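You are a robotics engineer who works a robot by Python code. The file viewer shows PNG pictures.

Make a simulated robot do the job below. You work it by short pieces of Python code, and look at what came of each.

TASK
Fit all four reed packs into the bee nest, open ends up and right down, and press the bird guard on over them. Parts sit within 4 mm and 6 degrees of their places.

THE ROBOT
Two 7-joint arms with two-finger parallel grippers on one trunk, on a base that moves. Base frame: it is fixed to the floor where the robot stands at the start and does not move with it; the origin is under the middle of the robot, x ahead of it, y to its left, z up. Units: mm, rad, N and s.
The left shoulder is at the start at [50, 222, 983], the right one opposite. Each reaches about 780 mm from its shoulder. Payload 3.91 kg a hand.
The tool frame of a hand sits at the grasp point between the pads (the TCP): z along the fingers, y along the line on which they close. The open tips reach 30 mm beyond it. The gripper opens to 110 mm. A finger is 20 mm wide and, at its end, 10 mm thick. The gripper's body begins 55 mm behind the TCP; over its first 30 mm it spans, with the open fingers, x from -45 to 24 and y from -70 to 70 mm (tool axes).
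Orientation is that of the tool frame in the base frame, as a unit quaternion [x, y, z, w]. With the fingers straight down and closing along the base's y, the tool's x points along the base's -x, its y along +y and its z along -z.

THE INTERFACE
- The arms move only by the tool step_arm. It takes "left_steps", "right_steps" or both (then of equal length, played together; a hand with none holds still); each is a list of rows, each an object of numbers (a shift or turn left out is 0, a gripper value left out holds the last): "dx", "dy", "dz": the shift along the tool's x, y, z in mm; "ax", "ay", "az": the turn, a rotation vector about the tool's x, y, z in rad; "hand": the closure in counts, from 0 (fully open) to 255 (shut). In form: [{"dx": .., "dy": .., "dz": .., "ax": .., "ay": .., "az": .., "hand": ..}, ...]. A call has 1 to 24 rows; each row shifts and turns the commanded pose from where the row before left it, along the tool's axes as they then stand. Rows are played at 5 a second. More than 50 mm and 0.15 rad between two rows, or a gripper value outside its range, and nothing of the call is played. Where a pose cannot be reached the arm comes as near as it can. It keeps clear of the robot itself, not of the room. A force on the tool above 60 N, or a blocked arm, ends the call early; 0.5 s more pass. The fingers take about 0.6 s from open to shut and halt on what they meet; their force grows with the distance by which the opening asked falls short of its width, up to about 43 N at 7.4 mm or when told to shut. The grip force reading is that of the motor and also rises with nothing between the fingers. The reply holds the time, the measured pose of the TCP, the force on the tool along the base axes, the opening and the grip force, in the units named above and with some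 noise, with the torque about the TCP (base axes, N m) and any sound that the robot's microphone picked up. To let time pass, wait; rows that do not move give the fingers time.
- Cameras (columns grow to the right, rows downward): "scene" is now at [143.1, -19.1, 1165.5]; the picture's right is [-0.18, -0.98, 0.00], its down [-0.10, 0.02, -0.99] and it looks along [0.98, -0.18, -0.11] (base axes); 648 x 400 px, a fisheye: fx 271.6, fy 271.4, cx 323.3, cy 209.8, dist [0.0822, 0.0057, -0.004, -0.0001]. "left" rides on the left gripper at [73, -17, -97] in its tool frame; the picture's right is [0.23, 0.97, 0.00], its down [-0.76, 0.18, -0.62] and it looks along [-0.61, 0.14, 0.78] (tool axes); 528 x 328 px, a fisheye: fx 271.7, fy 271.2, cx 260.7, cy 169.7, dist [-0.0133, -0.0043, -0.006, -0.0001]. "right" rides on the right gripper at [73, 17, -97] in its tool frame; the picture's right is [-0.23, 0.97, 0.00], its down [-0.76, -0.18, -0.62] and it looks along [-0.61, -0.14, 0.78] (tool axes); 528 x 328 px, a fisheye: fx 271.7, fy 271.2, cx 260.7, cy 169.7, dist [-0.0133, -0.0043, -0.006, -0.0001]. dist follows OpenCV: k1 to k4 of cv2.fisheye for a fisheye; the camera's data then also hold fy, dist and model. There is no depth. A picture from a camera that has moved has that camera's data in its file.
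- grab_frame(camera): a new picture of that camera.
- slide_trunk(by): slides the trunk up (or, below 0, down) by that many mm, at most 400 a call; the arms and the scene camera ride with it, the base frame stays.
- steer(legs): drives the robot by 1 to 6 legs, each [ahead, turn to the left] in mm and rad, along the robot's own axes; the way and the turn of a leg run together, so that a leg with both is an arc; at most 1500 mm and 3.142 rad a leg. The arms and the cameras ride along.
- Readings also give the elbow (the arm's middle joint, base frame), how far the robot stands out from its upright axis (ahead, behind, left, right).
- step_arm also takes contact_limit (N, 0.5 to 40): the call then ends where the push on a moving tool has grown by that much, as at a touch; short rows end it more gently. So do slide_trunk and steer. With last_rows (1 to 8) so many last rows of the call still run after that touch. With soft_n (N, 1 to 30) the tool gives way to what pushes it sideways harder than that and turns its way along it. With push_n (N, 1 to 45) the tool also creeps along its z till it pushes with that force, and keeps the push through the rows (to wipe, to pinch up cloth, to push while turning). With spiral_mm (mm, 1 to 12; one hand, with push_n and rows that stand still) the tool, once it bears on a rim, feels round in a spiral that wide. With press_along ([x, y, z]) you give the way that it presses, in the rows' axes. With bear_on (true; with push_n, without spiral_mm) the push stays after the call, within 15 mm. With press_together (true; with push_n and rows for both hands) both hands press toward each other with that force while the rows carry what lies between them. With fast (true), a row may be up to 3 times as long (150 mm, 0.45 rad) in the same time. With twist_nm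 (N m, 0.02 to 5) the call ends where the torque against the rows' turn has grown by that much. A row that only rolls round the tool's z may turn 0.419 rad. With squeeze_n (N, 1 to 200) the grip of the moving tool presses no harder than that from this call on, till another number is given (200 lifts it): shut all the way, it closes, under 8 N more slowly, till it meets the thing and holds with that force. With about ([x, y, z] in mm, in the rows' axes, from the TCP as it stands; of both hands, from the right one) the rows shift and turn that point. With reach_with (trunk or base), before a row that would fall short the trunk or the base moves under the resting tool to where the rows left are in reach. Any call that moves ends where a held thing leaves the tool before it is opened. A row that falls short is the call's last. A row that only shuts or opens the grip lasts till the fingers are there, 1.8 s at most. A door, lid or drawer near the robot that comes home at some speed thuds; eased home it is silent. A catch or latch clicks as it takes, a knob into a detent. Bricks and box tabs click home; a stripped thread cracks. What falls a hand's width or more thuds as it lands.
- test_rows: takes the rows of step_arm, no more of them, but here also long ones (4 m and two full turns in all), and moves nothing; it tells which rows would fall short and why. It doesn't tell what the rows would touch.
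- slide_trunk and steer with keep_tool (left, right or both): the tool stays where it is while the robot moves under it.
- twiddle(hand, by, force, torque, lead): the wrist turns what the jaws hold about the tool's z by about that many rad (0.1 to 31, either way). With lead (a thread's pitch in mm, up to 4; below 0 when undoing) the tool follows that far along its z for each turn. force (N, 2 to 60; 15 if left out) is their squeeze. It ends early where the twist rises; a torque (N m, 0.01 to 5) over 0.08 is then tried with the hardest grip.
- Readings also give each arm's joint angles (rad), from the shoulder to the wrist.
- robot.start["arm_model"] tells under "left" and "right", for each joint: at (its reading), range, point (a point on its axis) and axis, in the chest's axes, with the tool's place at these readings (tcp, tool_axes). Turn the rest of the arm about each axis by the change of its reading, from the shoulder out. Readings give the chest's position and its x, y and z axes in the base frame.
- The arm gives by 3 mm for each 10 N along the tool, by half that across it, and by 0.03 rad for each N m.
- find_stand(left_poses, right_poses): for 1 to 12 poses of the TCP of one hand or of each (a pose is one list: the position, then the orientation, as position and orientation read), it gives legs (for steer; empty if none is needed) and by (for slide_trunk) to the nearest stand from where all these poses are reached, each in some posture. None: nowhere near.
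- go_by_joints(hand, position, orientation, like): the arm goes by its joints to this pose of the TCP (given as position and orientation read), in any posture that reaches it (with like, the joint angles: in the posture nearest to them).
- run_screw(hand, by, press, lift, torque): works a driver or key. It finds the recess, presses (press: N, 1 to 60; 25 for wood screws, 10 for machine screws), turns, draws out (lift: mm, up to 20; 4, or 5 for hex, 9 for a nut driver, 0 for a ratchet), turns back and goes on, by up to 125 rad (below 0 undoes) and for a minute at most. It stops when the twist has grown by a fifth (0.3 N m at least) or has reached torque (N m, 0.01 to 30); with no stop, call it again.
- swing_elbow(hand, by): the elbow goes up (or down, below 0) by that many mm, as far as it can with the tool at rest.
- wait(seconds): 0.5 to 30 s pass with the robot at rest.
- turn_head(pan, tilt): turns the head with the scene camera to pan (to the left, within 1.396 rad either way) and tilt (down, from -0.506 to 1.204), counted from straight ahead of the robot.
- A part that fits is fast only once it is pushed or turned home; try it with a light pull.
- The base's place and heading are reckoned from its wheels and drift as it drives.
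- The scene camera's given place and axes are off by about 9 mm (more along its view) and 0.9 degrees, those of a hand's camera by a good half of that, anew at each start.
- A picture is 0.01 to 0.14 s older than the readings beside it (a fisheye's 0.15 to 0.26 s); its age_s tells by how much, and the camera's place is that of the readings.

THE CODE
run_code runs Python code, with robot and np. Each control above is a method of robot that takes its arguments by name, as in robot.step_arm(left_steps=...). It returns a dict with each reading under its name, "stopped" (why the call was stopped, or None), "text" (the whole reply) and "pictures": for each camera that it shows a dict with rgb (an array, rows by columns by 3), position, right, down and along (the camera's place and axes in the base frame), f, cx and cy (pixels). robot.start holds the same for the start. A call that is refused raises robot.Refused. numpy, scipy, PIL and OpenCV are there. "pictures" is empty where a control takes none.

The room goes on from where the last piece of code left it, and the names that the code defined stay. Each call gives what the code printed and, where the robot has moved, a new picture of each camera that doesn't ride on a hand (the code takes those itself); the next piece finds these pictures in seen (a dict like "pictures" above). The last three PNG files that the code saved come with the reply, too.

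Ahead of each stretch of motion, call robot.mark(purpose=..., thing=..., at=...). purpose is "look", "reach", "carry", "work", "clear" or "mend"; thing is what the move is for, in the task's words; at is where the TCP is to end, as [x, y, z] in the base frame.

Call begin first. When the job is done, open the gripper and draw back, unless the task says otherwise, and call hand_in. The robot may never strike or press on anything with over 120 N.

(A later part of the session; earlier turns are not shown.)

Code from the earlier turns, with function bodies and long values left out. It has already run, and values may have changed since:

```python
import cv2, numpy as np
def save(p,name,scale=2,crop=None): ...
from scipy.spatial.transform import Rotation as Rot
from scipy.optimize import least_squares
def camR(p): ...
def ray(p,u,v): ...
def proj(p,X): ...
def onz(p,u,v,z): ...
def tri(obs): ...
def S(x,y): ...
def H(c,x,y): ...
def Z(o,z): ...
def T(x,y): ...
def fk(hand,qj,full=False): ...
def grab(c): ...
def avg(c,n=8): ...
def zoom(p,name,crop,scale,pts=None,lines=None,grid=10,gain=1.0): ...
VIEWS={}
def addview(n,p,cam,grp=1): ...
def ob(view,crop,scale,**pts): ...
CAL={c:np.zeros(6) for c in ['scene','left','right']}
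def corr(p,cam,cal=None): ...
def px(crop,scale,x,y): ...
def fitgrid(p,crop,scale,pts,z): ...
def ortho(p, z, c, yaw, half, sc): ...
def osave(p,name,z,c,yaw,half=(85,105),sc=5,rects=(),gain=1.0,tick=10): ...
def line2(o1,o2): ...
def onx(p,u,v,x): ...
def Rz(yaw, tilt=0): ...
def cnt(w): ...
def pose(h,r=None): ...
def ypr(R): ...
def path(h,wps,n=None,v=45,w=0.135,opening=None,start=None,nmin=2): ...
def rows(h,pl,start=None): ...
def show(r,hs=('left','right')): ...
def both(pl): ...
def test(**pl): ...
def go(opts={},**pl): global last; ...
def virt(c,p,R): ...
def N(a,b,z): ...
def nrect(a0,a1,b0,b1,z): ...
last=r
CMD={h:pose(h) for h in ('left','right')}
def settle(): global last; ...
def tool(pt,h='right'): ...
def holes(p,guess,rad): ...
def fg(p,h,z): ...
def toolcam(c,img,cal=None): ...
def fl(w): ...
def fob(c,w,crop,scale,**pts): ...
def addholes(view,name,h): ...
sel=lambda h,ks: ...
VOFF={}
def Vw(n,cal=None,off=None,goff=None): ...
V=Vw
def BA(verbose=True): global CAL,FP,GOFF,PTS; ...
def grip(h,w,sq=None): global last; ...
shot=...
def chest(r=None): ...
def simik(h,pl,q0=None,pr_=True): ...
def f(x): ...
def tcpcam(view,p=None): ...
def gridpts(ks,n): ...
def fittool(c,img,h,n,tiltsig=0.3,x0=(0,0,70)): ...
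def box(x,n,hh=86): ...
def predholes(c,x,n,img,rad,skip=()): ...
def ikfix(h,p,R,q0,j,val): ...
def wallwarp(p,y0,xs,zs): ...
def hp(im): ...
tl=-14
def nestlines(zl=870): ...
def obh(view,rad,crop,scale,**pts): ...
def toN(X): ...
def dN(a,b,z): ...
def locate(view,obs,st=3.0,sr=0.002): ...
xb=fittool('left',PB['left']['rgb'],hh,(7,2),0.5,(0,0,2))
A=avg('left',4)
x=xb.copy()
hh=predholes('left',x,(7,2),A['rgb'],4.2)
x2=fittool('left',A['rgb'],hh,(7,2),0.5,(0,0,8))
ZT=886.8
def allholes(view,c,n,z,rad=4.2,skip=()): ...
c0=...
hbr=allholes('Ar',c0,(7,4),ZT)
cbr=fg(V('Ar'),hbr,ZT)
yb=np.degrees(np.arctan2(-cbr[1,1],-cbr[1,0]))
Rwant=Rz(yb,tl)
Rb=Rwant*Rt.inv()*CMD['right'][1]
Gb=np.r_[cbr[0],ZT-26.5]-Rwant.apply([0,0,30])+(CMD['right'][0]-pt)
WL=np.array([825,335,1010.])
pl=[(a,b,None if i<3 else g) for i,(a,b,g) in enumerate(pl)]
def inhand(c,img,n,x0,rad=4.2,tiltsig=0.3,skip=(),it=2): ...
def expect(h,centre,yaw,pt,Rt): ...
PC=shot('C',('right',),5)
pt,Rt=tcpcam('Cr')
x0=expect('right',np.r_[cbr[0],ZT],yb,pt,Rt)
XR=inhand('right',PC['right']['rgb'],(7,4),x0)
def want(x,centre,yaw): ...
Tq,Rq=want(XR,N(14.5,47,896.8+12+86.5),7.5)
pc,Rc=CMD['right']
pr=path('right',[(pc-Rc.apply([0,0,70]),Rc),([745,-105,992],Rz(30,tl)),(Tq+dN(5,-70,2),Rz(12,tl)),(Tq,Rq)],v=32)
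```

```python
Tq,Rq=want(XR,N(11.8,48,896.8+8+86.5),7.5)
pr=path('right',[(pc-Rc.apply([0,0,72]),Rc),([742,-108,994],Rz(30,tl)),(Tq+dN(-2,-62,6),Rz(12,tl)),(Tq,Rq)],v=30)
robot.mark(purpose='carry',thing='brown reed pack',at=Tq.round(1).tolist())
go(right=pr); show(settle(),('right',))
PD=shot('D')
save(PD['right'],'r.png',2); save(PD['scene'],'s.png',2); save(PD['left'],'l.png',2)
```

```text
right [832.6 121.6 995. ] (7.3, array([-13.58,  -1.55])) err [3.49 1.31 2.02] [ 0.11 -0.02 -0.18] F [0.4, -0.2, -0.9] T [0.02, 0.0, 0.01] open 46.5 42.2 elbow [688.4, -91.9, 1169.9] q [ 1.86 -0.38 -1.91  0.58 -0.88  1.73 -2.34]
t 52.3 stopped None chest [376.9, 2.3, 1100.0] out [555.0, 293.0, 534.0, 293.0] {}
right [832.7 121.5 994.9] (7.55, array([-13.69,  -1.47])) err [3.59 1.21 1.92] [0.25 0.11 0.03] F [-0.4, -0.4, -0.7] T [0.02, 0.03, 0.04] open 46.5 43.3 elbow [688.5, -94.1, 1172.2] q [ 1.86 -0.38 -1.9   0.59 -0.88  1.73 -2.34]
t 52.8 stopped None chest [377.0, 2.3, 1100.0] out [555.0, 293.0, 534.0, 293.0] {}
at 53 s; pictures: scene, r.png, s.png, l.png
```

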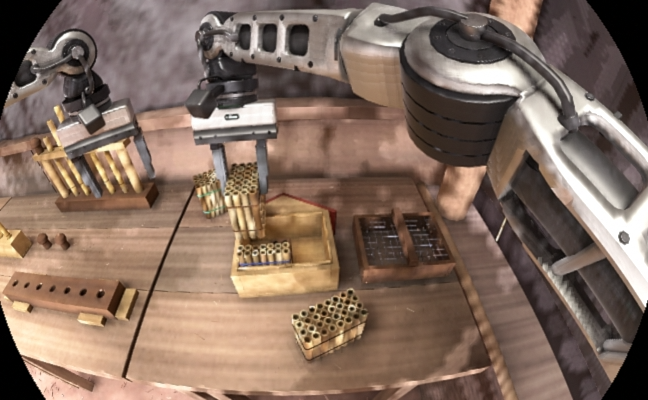

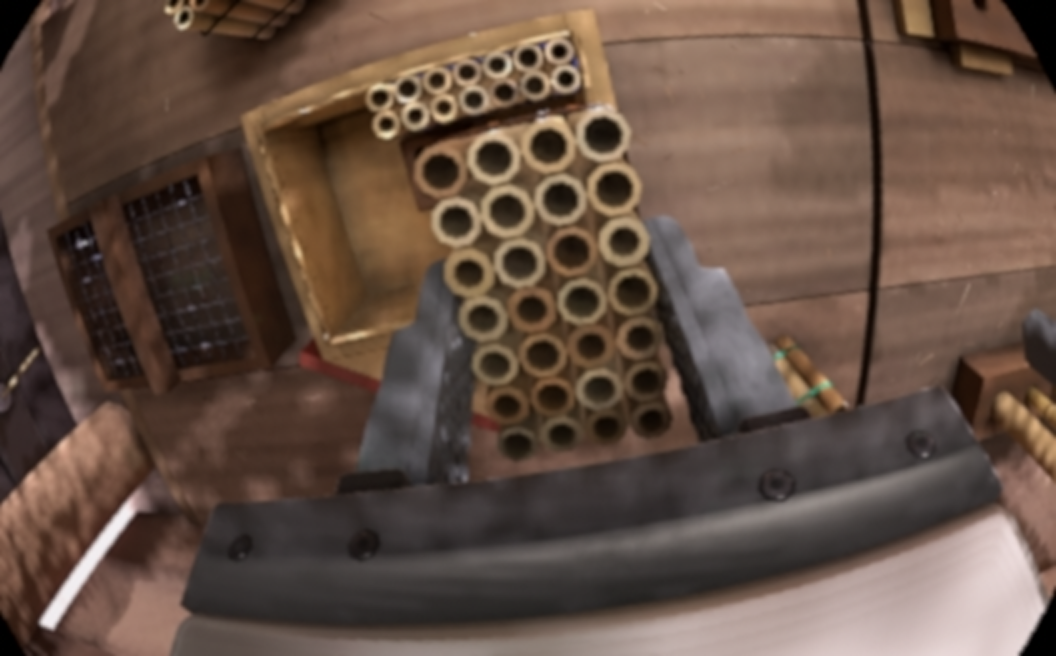

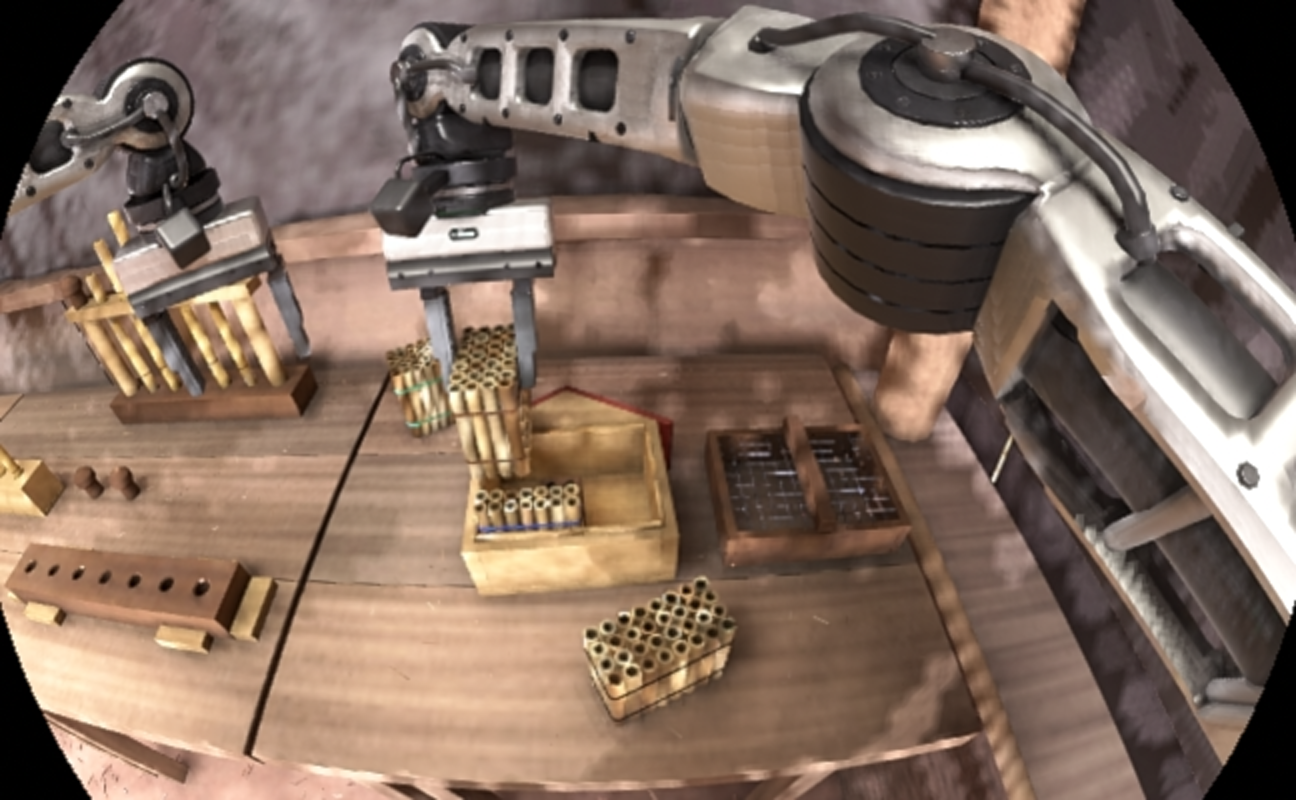

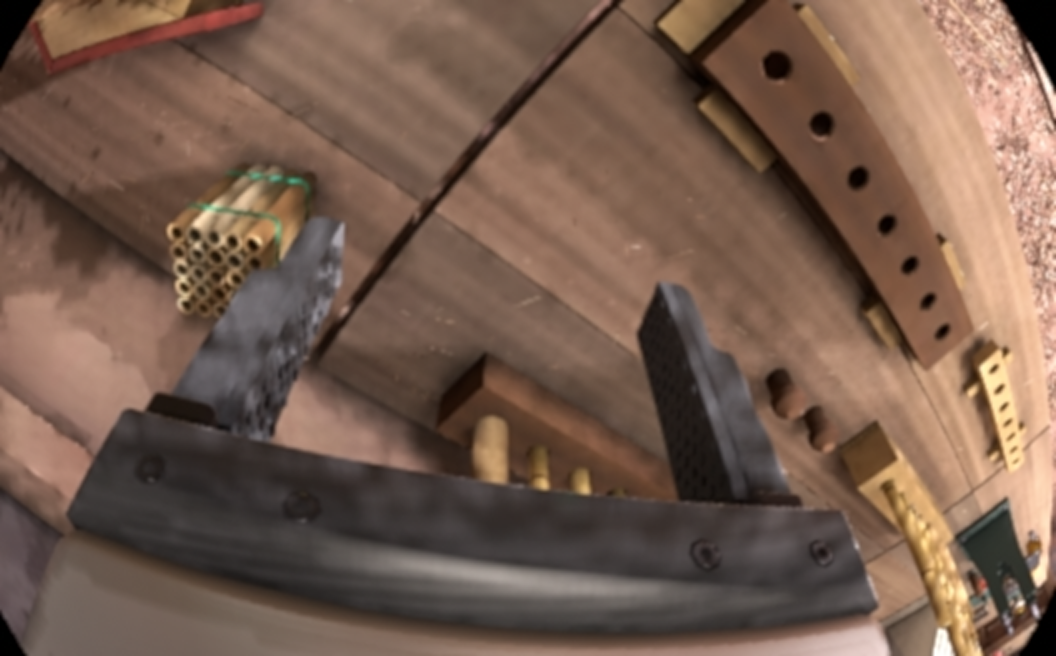

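```python
def regpack(name,a,b,n,z=896.9,dyaw=0):
    """n = (reeds along a, reeds along b)"""
    for i in range(n[0]):
        for j in range(n[1]):
            da=(i-(n[0]-1)/2)*(12*n[0]-1.5)/n[0]; db=(j-(n[1]-1)/2)*(12*n[1]-1.5)/n[1]; t=np.radians(dyaw)
            PTS[f'{name}{i}{j}']=N(a+da-t*db,b+db+t*da,z)
regpack('Nbl',-42.85,30.85,(2,7),dyaw=-0.14)
def autoobs(view,keys,rad=4.2,shift=(0,0)):
    p=V(view); X={k:PTS[k] for k in keys}
    return holes(p,{k:proj(p,X[k])+shift for k in keys},lambda k:rad*271/np.linalg.norm(X[k]-p['position']))
print(proj(V('Dr'),PTS['Nbl00'])*2,proj(V('Dr'),PTS['Nbl16'])*2)
sh=np.array(px((0,0),2,380,97))-proj(V('Dr'),PTS['Nbl00'])
o=autoobs('Dr',[f'Nbl{i}{j}' for i in range(2) for j in range(7)],shift=sh)
o.update({k:px((0,0),2,*v) for k,v in dict(nNRt=(241,115),nNLt=(594,8),iFR=(327,338),roofR=(299,360)).items()})
locate('Dr',o)
pt,Rt=tcpcam('Dr'); print('tcp',toN(pt),ypr(Rt),'reading',toN(pose('right')[0]),'cmd',toN(CMD['right'][0]))
XR2=inhand('right',PD['right']['rgb'],(7,4),XR)
def report(x,n,pt,Rt):
    Lb=[pt+Rt.apply(L) for L in box(x,n,86.5)]
    for L in Lb[:2]: q_=toN(L[:4]); print(q_.round(1).tolist(),'centre',q_.mean(0))
    return Lb
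Lb=report(XR2,(7,4),pt,Rt)
zoom(V('Dr'),'r.png',(110,0,340,200),4.5,gain=1.3,grid=20,lines=[nrect(-54.7,54.7,-73,73,872),nrect(-29,5,-11,23,866),nrect(-67,67,-85.3,85.3,866),Lb[1]])
zoom(V('Ds'),'s.png',(200,150,350,305),6,lines=[nrect(-54.7,54.7,-73,73,872),nrect(-54.1,-31.6,-10.4,72.1,896.9)]+Lb,gain=1.1)
```

```text
[382.42  97.28] [568.57  79.86]
view offset [0.39 1.89 0.78] [-0.11 -0.09  0.16] res {'Nbl00': [0.2, -0.6], 'Nbl01': [0.3, -0.1], 'Nbl02': [0.3, -0.2], 'Nbl03': [-0.0, -0.1], 'Nbl04': [0.2, 0.0], 'Nbl05': [-0.1, 0.1], 'Nbl06': [-0.3, 0.0], 'Nbl10': [0.3, -0.3], 'Nbl11': [-0.0, -0.4], 'Nbl12': [0.2, -0.1], 'Nbl13': [0.0, -0.2], 'Nbl14': [-0.2, -0.1], 'Nbl15': [0.0, 0.1], 'Nbl16': [-0.2, 0.2], 'nNRt': [-0.8, 0.8], 'nNLt': [-0.9, 0.6], 'iFR': [1.0, 0.1], 'roofR': [-0.3, 1.6]}
tcp [ 22.22  50.23 994.59] (7.7, array([-13.44,  -1.53])) reading [ 22.48  48.83 994.9 ] cmd [ 18.76  48.09 992.98]
in tool [ 6.52 -0.09  3.13] [  0.   -13.82  -0.12] rms px 0.32
[[-26.2, 73.2, 993.1], [-26.0, 26.7, 992.9], [56.5, 27.1, 993.1], [56.3, 73.6, 993.3]] centre [ 15.14  50.13 993.09]
[[-26.0, 73.6, 906.6], [-25.8, 27.1, 906.4], [56.7, 27.5, 906.6], [56.5, 74.0, 906.8]] centre [ 15.39  50.58 906.59]
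at 53 s; pictures: r.png, s.png
```

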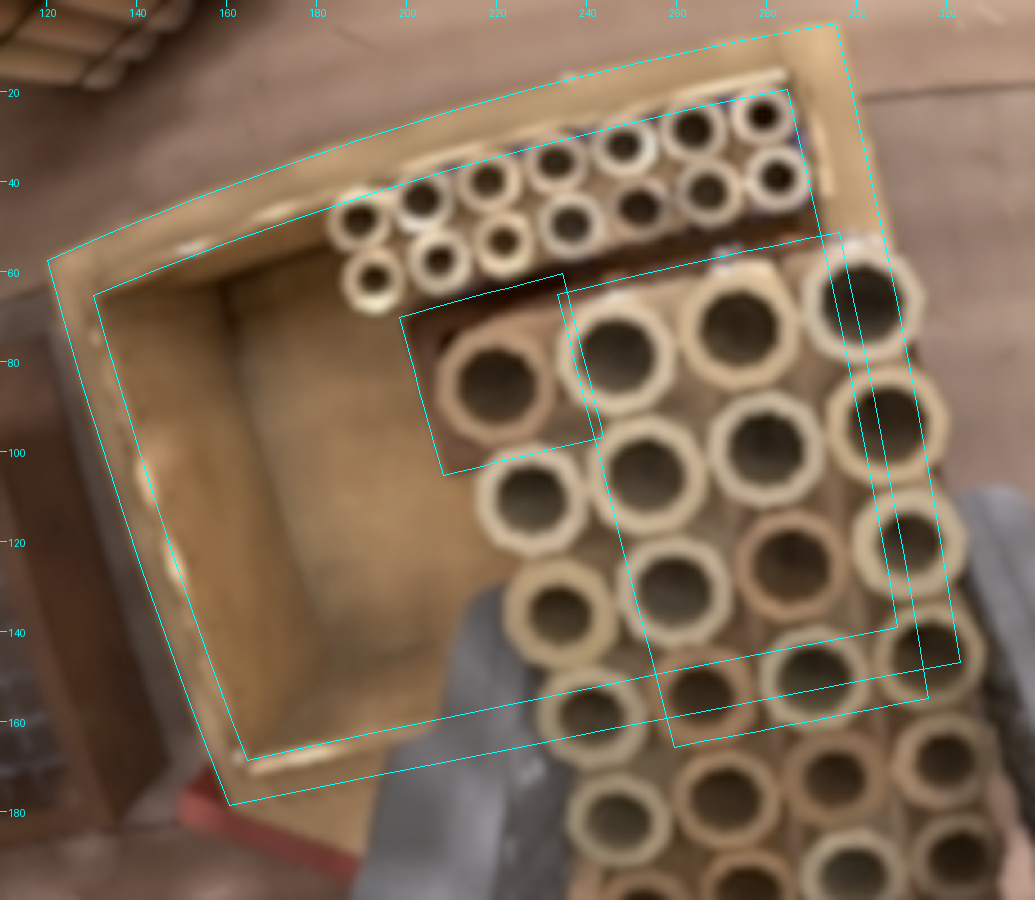

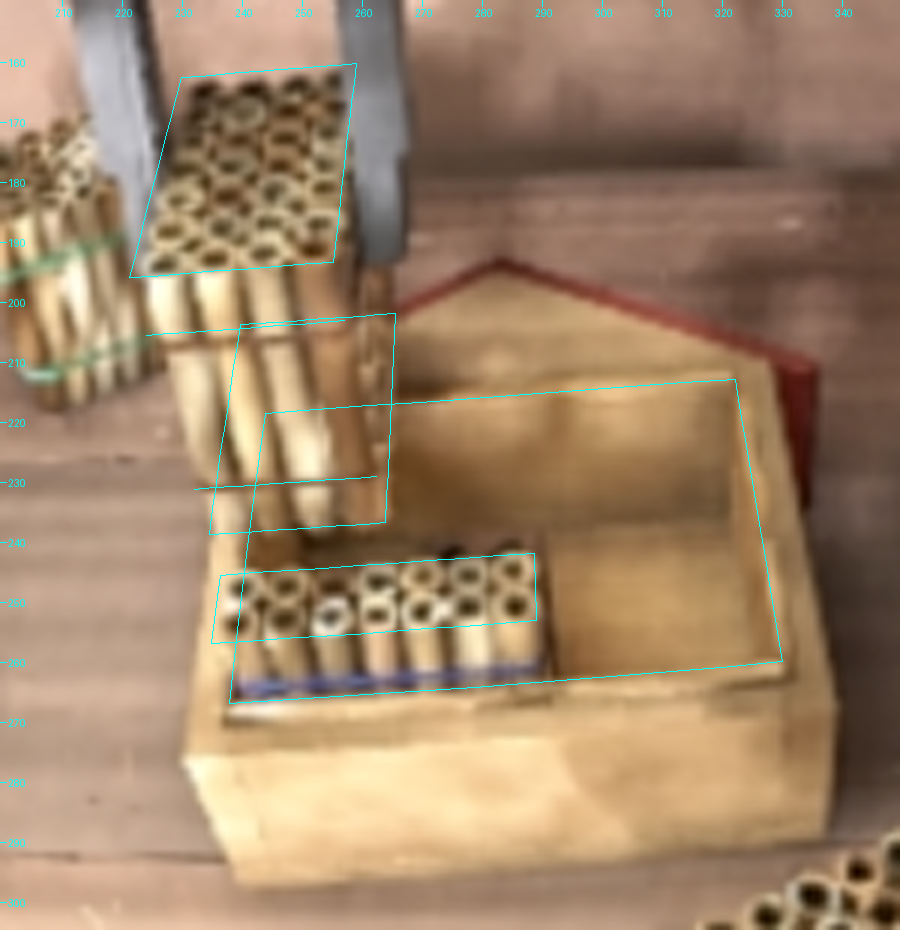

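```python
pc,Rc=CMD['right']; Rn=Rot.from_euler('z',-0.25,degrees=True)*Rc
tgt=pc+dN(-2.9,-1.6,-88.3)
robot.mark(purpose='carry',thing='brown reed pack',at=tgt.round(1).tolist())
pr=path('right',[(pc+dN(-3.4,-2.5,-7),Rn),(pc+dN(-3.7,-2.5,-50),Rn),(tgt,Rn)],v=5.5)
go({'contact_limit':6},right=pr); show(settle(),('right',)); print(last['right_mean force'])
PE=shot('E',('right','scene'),6)
save(PE['right'],'r.png',2); zoom(V('Es'),'s.png',(200,150,350,305),6,lines=[nrect(-54.7,54.7,-73,73,872)],gain=1.1)
```

```text
right [827.5 118.6 905.6] (7.57, array([-13.82,  -1.36])) err [1.06 0.28 0.92] [0.35 0.24 0.27] F [0.2, 0.4, -0.5] T [0.04, 0.0, -0.02] open 46.6 42.6 elbow [699.4, -100.9, 1135.2] q [ 1.74 -0.34 -2.    0.72 -0.9   1.54 -2.31]
t 56.9 stopped None chest [376.9, 2.5, 1097.9] out [551.0, 293.0, 534.0, 293.0] {}
right [827.5 118.6 905.6] (7.57, array([-13.82,  -1.36])) err [1.06 0.28 0.92] [0.35 0.24 0.27] F [-0.8, 0.0, -0.3] T [0.02, 0.01, -0.01] open 46.6 42.8 elbow [699.4, -100.9, 1135.2] q [ 1.74 -0.34 -2.    0.72 -0.9   1.54 -2.31]
t 57.4 stopped None chest [376.9, 2.5, 1097.9] out [551.0, 293.0, 534.0, 293.0] {}
[-0.21, -0.05, -0.05]
at 57 s; pictures: scene, r.png, s.png
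```

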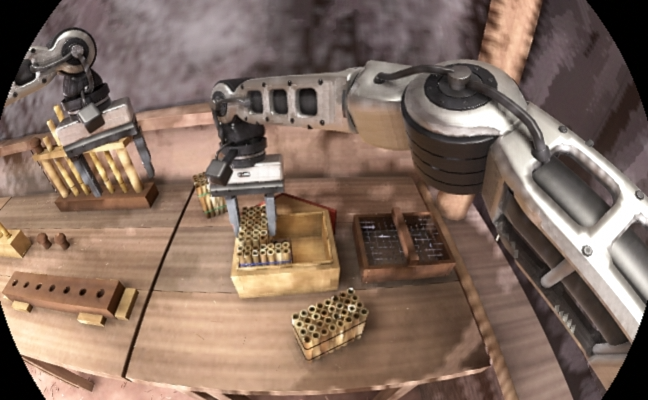

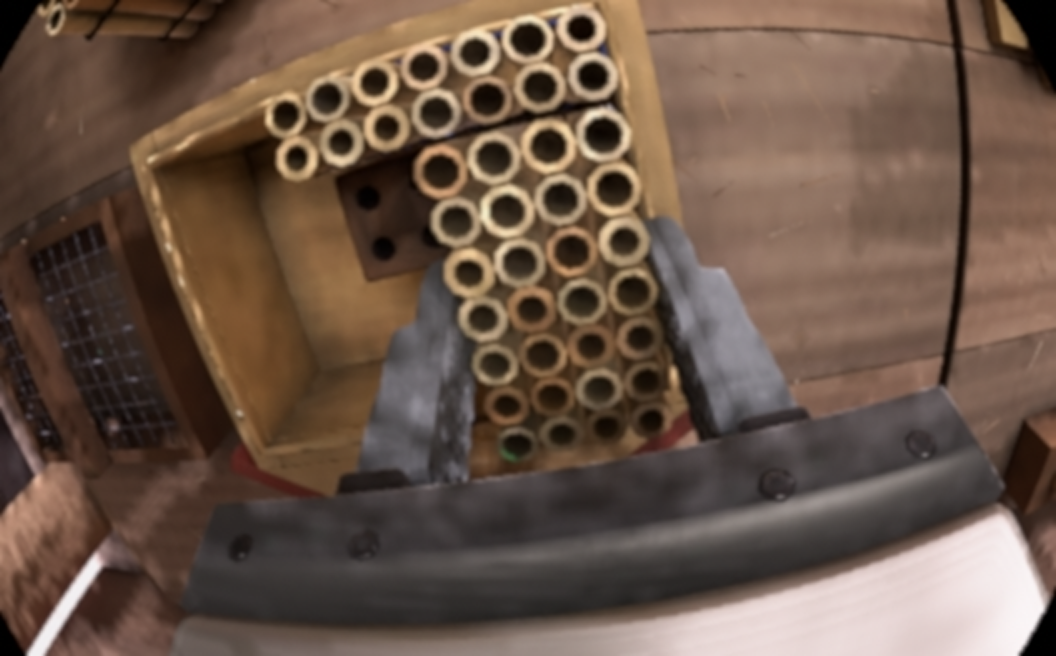

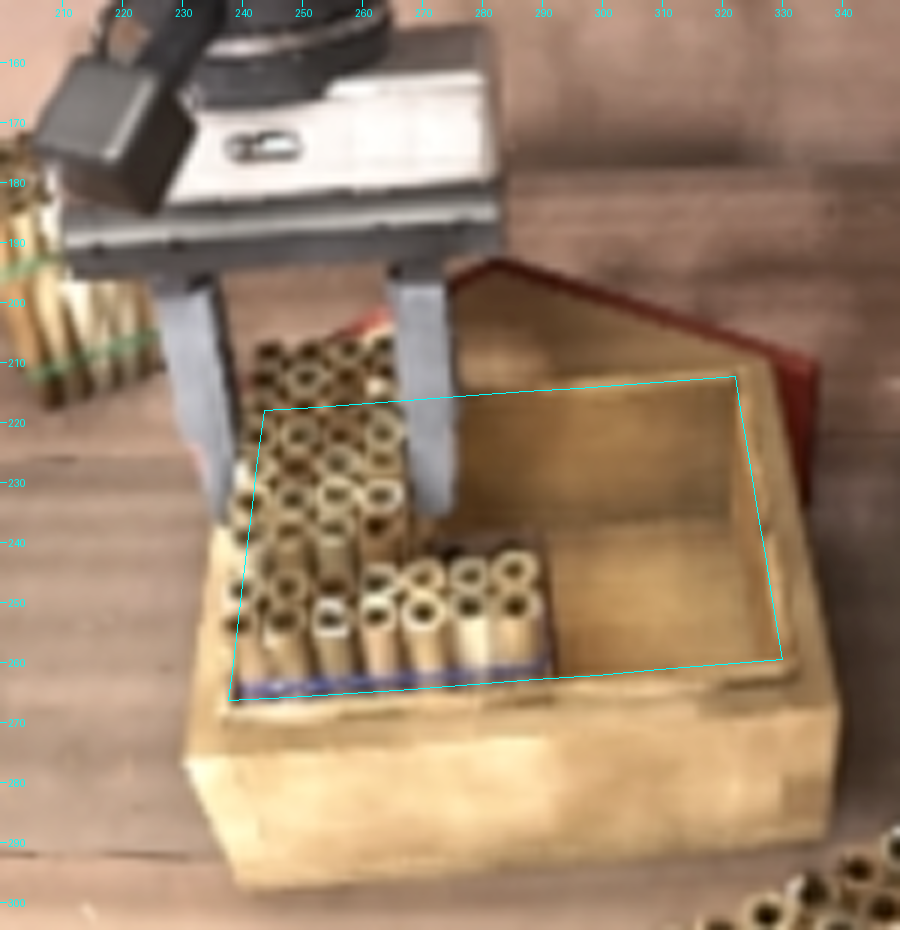

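```python
def loc2(view,anchor,xy,keys,extra={},rad=4.2):
    VOFF[view]=np.zeros(6)
    sh=np.array(px((0,0),2,*xy))-proj(V(view),PTS[anchor]); print('shift',sh)
    o=autoobs(view,keys,rad,sh); o.update({k:px((0,0),2,*v) for k,v in extra.items()}); locate(view,o)
    locate(view,{**autoobs(view,keys,rad),**{k:o[k] for k in extra}})
    pt,Rt=tcpcam(view); h=VIEWS[view]['cam']; print('tcp',toN(pt),ypr(Rt),'reading',toN(pose(h)[0]),'cmd',toN(CMD[h][0])); return pt,Rt
KBL=[f'Nbl{i}{j}' for i in range(2) for j in range(7)]
pt,Rt=loc2('Er','Nbl00',(286,116),KBL,dict(hNR=(368,197),hFR=(382,248),pFR=(366,282),nNRt=(130,148)))
XR3=inhand('right',PE['right']['rgb'],(7,4),XR2); Lb=report(XR3,(7,4),pt,Rt)
robot.mark(purpose='clear',thing='brown reed pack',at=CMD['right'][0].round(1).tolist())
grip('right',58); settle(); A=avg('right',4); save(A,'r.png',2)
x=XR3.copy(); x[:3]+=Rt.inv().apply([0,0,-7.5]); x=inhand('right',A['rgb'],(7,4),x); Lb=report(x,(7,4),pt,Rt)
```

```text
shift [-2.63 -0.89]
view offset [ 1.5  1.5 -0.5] [-0.18 -0.03 -0.24] res {'Nbl00': [0.2, -0.6], 'Nbl01': [0.7, -0.3], 'Nbl02': [0.1, -0.2], 'Nbl03': [-0.0, -0.3], 'Nbl04': [0.2, -0.2], 'Nbl05': [0.1, 0.2], 'Nbl06': [-0.0, 0.3], 'Nbl10': [0.8, -0.5], 'Nbl11': [-0.1, 0.1], 'Nbl12': [0.1, -0.1], 'Nbl13': [-0.1, 0.1], 'Nbl14': [-0.2, 0.2], 'Nbl15': [-0.1, 0.3], 'Nbl16': [-0.1, 0.5], 'hNR': [-0.7, 0.1], 'hFR': [0.2, 0.1], 'pFR': [-0.8, 0.0], 'nNRt': [-1.8, 0.3]}
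view offset [ 1.49  1.49 -0.46] [-0.18 -0.03 -0.22] res {'Nbl00': [0.2, -0.6], 'Nbl01': [0.7, -0.3], 'Nbl02': [0.1, -0.2], 'Nbl03': [-0.0, -0.2], 'Nbl04': [0.2, -0.1], 'Nbl05': [0.1, 0.3], 'Nbl06': [-0.0, 0.1], 'Nbl10': [0.8, -0.5], 'Nbl11': [-0.1, 0.1], 'Nbl12': [0.1, -0.1], 'Nbl13': [-0.1, 0.1], 'Nbl14': [-0.2, 0.2], 'Nbl15': [-0.1, 0.3], 'Nbl16': [-0.1, 0.5], 'hNR': [-0.8, 0.1], 'hFR': [0.2, 0.1], 'pFR': [-0.8, 0.0], 'nNRt': [-1.8, 0.3]}
tcp [ 17.97  47.68 905.45] (7.36, array([-13.89,  -1.49])) reading [ 16.95  46.63 905.6 ] cmd [ 15.86  46.49 904.68]
in tool [ 6.45 -0.11  3.22] [ -0.09 -13.78  -0.09] rms px 0.32
[[-30.3, 70.9, 904.3], [-30.4, 24.4, 904.0], [52.1, 24.3, 903.5], [52.2, 70.8, 903.8]] centre [ 10.93  47.6  903.9 ]
[[-30.8, 71.5, 817.8], [-30.9, 25.0, 817.5], [51.6, 24.8, 817.0], [51.7, 71.3, 817.3]] centre [ 10.42  48.19 817.41]
right [827.6 118.5 905.6] (7.57, array([-13.71,  -1.36])) err [1.16 0.18 0.92] [0.36 0.13 0.27] F [-1.2, -0.4, 0.1] T [-0.01, -0.01, -0.02] open 57.6 0.1 elbow [699.4, -100.9, 1135.2] q [ 1.74 -0.34 -2.    0.72 -0.9   1.54 -2.31]
t 58.0 stopped None chest [376.9, 2.5, 1097.9] out [551.0, 293.0, 534.0, 293.0] {}
in tool [4.2  1.3  9.78] [ -0.05 -13.8   -0.14] rms px 0.31
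[[-29.7, 72.3, 897.4], [-29.8, 25.8, 897.1], [52.7, 25.7, 896.6], [52.8, 72.2, 896.9]] centre [ 11.51  49.04 897.  ]
[[-30.2, 72.9, 810.9], [-30.2, 26.4, 810.6], [52.3, 26.3, 810.1], [52.3, 72.8, 810.4]] centre [ 11.04  49.58 810.51]
at 58 s; pictures: scene, r.png
```

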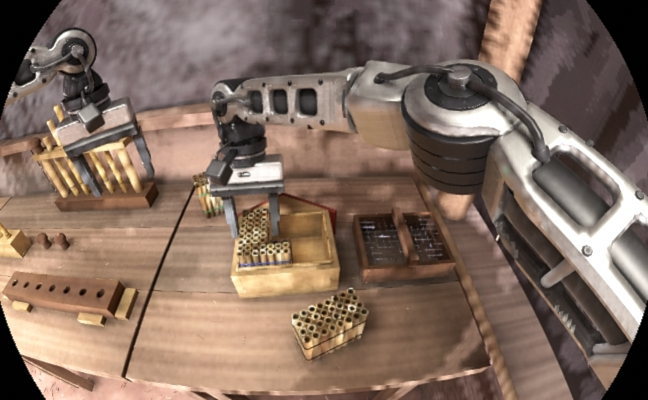

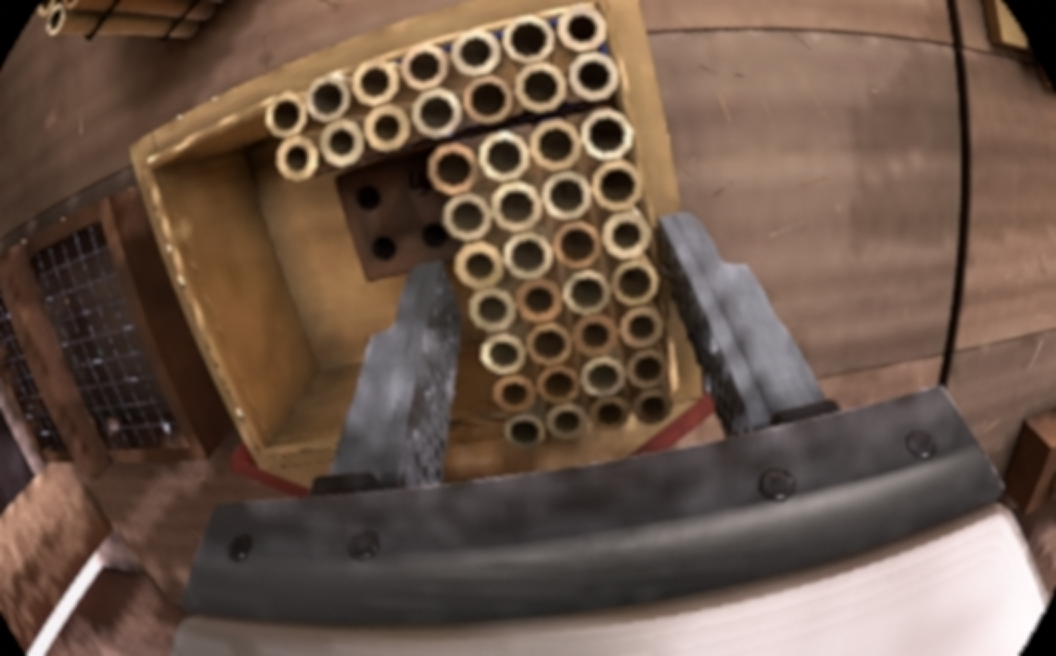

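```python
regpack('Nbr',11.5,49.05,(7,4),dyaw=-0.1)
cbk=np.array([(PTS['bk00']+PTS['bk73']+PTS['bk03']+PTS['bk70'])[:2]/4,(PTS['bk70']-PTS['bk00']+PTS['bk73']-PTS['bk03'])[:2]/14,(PTS['bk03']-PTS['bk00']+PTS['bk73']-PTS['bk70'])[:2]/6])
yk=np.degrees(np.arctan2(-cbk[1,1],-cbk[1,0])); print(cbk,yk)
pc,Rc=CMD['right']; HK=np.r_[cbk[0]-1,950]
pr=path('right',[(pc+[0,0,42],Rc),([745,50,972],Rz(-30,-5)),(HK,Rz(yk))],v=38,opening=76)
pr=[(a,b,None if i<2 else g) for i,(a,b,g) in enumerate(pr)]
simik('right',pr); test(right=pr)
robot.mark(purpose='reach',thing='black reed pack',at=HK.round(1).tolist())
go(right=pr); settle()
PF=shot('F',('right','scene'),5)
save(PF['right'],'r.png',2)
```

```text
[[670.75  -7.96]
 [ -5.59  10.45]
 [-10.25  -5.49]] -61.86841590428257
[826. 118. 925.] [ 1.78 -0.32 -1.99  0.74 -0.89  1.56 -2.29] elb [ 700. -105. 1147.] wr [ 871.  124. 1109.] cam [ 779.  112. 1037.] 
[826. 118. 949.] [ 1.83 -0.31 -1.97  0.75 -0.87  1.59 -2.26] elb [ 698. -108. 1161.] wr [ 870.  123. 1133.] cam [ 778.  113. 1060.] 
[819. 112. 957.] [ 1.88 -0.24 -1.97  0.9  -0.86  1.52 -2.08] elb [ 701. -127. 1178.] wr [ 858.  112. 1143.] cam [ 767.  114. 1067.] 
[804.  99. 964.] [ 1.96 -0.15 -1.97  1.11 -0.85  1.43 -1.89] elb [ 701. -154. 1200.] wr [ 837.   96. 1151.] cam [ 750.  108. 1072.] 
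[784.  82. 969.] [ 2.03 -0.06 -1.99  1.32 -0.85  1.33 -1.69] elb [ 697. -180. 1222.] wr [ 811.   77. 1156.] cam [ 728.   99. 1075.] 
[763.  65. 971.] [ 2.11  0.01 -2.01  1.5  -0.85  1.24 -1.5 ] elb [ 689. -202. 1243.] wr [ 784.   58. 1160.] cam [ 707.   90. 1076.] 
[745.  50. 972.] [ 2.18  0.06 -2.03  1.66 -0.85  1.15 -1.32] elb [ 678. -217. 1261.] wr [ 759.   41. 1161.] cam [ 689.   82. 1075.] 
[728.  36. 971.] [ 2.24  0.09 -2.06  1.77 -0.85  1.09 -1.16] elb [ 668. -226. 1276.] wr [ 739.   29. 1160.] cam [ 676.   77. 1072.] 
[711.  23. 967.] [ 2.3   0.11 -2.1   1.88 -0.85  1.03 -1.  ] elb [ 657. -232. 1289.] wr [ 718.   17. 1157.] cam [ 663.   71. 1067.] 
[694.  10. 961.] [ 2.36  0.11 -2.13  1.98 -0.85  0.96 -0.83] elb [ 645. -234. 1302.] wr [ 698.    6. 1151.] cam [ 651.   65. 1060.] 
[678.  -3. 954.] [ 2.42  0.11 -2.17  2.07 -0.85  0.89 -0.68] elb [ 634. -233. 1314.] wr [ 679.   -4. 1144.] cam [ 640.   59. 1052.] 
[670.  -9. 950.] [ 2.45  0.1  -2.18  2.11 -0.85  0.86 -0.61] elb [ 629. -232. 1319.] wr [ 670.   -9. 1140.] cam [ 635.   55. 1047.] 
every row is in reach
right [671.5  -5.4 951.5] (-62.01, array([-0.1 ,  0.06])) err [1.75 3.56 1.5 ] [ 0.06  0.1  -0.14] F [0.0, -0.4, -0.4] T [0.02, -0.01, -0.01] open 75.4 0.1 elbow [626.5, -230.6, 1318.1] q [ 2.44  0.1  -2.18  2.1  -0.85  0.86 -0.62]
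t 61.4 stopped None chest [377.6, 1.5, 1098.4] out [500.0, 293.0, 534.0, 306.0] {}
at 62 s; pictures: scene, r.png
```

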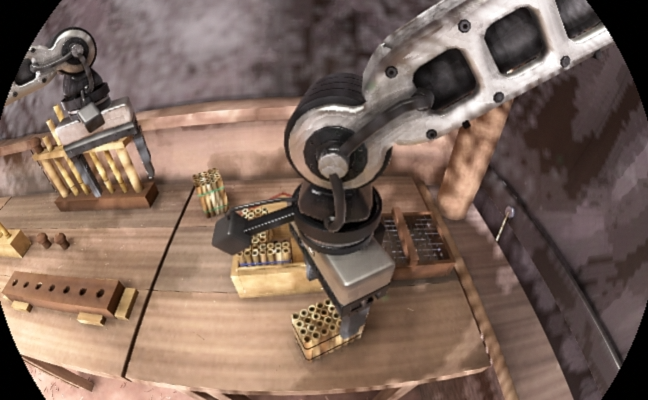

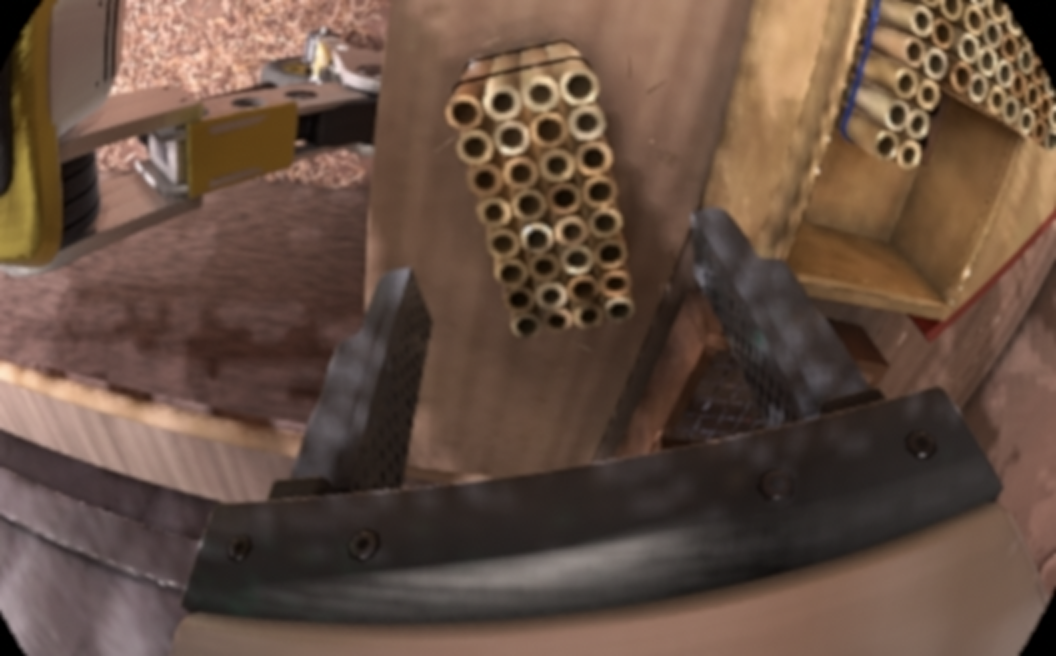

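```python
pt,Rt=tcpcam('Fr'); x0=expect('right',np.r_[cbk[0],ZT],yk,pt,Rt); print(x0[:3],np.degrees(x0[3:]))
tc=toolcam('right',None,CAL); print(proj(tc,Rot.from_rotvec(x0[3:]).apply(gridpts([(0,0),(7,3)],(8,4)))+x0[:3])*2)
xk=inhand('right',PF['right']['rgb'],(8,4),x0,it=4)
assert np.abs(xk[:2]).max()<6
pc,Rc=CMD['right']; Rn=Rc*Rot.from_rotvec([0,0,xk[5]]); tgt=pc+Rc.apply(xk[:3]-[0,0,3.5])
robot.mark(purpose='reach',thing='black reed pack',at=tgt.round(1).tolist())
go(right=path('right',[(tgt+[0,0,35],Rn),(tgt,Rn)],v=17))
grip('right',0,40); settle(); PG=shot('G',('right',),5)
XK=inhand('right',PG['right']['rgb'],(8,4),np.r_[0,0,3.5,x0[3],x0[4],0],it=3)
zoom(toolcam('right',PG['right']['rgb'],CAL),'r.png',(160,20,400,250),4,lines=box(XK,(8,4)),gain=1.3,grid=20)
```

```text
[ 1.32  0.02 63.12] [ 0.02 -0.22  0.29]
[[462.47 104.97]
 [618.16 304.69]]
in tool [-0.5  -0.15 63.29] [-0.02 -0.3   0.23] rms px 0.4
right [668.5  -8.9 890.6] (-62.26, array([-0.29,  0.18])) err [-1.35  0.57  0.39] [ 0.18  0.29 -0.16] F [-0.5, -0.5, 0.0] T [0.01, 0.03, 0.0] open 75.4 0.1 elbow [649.5, -195.2, 1301.5] q [ 2.36 -0.03 -2.31  2.12 -0.96  0.66 -0.52]
t 63.3 stopped None chest [377.4, 1.9, 1098.8] out [500.0, 293.0, 534.0, 293.0] {}
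right [668.4  -8.9 890.5] (-62.26, array([-0.29,  0.18])) err [-1.45  0.57  0.29] [ 0.18  0.29 -0.16] F [0.4, -1.1, -0.3] T [0.05, -0.01, -0.03] open 46.5 42.6 elbow [649.5, -195.2, 1301.5] q [ 2.36 -0.03 -2.31  2.12 -0.96  0.66 -0.52]
t 64.2 stopped None chest [377.4, 1.9, 1098.8] out [500.0, 293.0, 534.0, 293.0] {}
in tool [-0.56 -0.22  2.74] [-0.2  -0.25  0.38] rms px 0.64
at 65 s; pictures: scene, r.png
```

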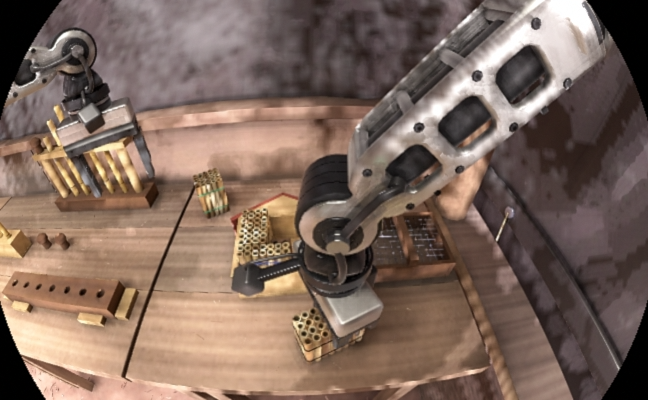

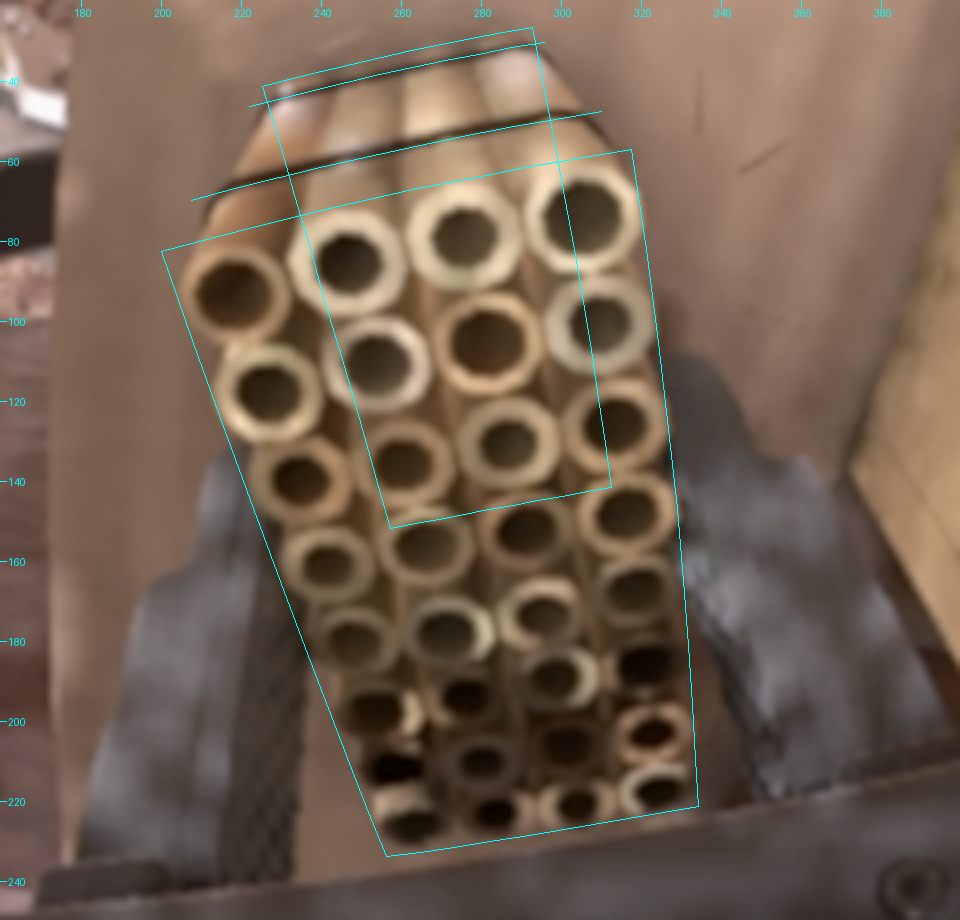

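```python
XK[3]=0;XK[5]=np.radians(0.1)
Tq,Rq=want(XK,N(29,-24,896.8+9+86.5),7.5-90); print(Tq,ypr(Rq))
pc,Rc=CMD['right']
pr=path('right',[(pc+[0,0,72],Rc),([735,5,1003],Rz(-70)),(Tq,Rq)],v=30)
test(right=pr+[(Tq-[0,0,92],Rq,None)])
robot.mark(purpose='carry',thing='black reed pack',at=Tq.round(1).tolist())
go(right=pr); show(settle(),('right',))
PH=shot('H',('right','scene'))
zoom(V('Hr'),'r.png',(0,0,528,328),2,gain=1.2,grid=0,pts=[PTS[k] for k in PTS if k[0] in 'Nhpi' or k in('apex','roofR','nNRt')]); save(PH['scene'],'s.png',2)
```

```text
[848.81  50.72 995.04] (-82.4, array([-0.03,  0.25]))
every row is in reach
right [851.8  50.8 993.3] (-82.55, array([-0.34,  0.3 ])) err [ 2.99  0.08 -1.74] [ 0.06  0.31 -0.14] F [-0.2, 0.4, -0.6] T [-0.01, -0.01, -0.01] open 46.5 42.9 elbow [679.9, -172.4, 1252.0] q [ 2.15 -0.1  -2.19  1.17 -0.73  1.28 -0.74]
t 67.6 stopped None chest [377.5, 1.8, 1098.6] out [534.0, 293.0, 534.0, 293.0] {}
right [851.5  50.9 993.4] (-82.55, array([-0.34,  0.3 ])) err [ 2.69  0.18 -1.64] [ 0.06  0.31 -0.14] F [-0.1, 0.0, -0.7] T [-0.01, 0.01, 0.01] open 46.5 43.6 elbow [679.9, -172.4, 1252.0] q [ 2.15 -0.1  -2.2   1.17 -0.73  1.28 -0.74]
t 68.1 stopped None chest [377.4, 1.9, 1098.5] out [533.0, 293.0, 534.0, 293.0] {}
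at 68 s; pictures: scene, r.png, s.png
```

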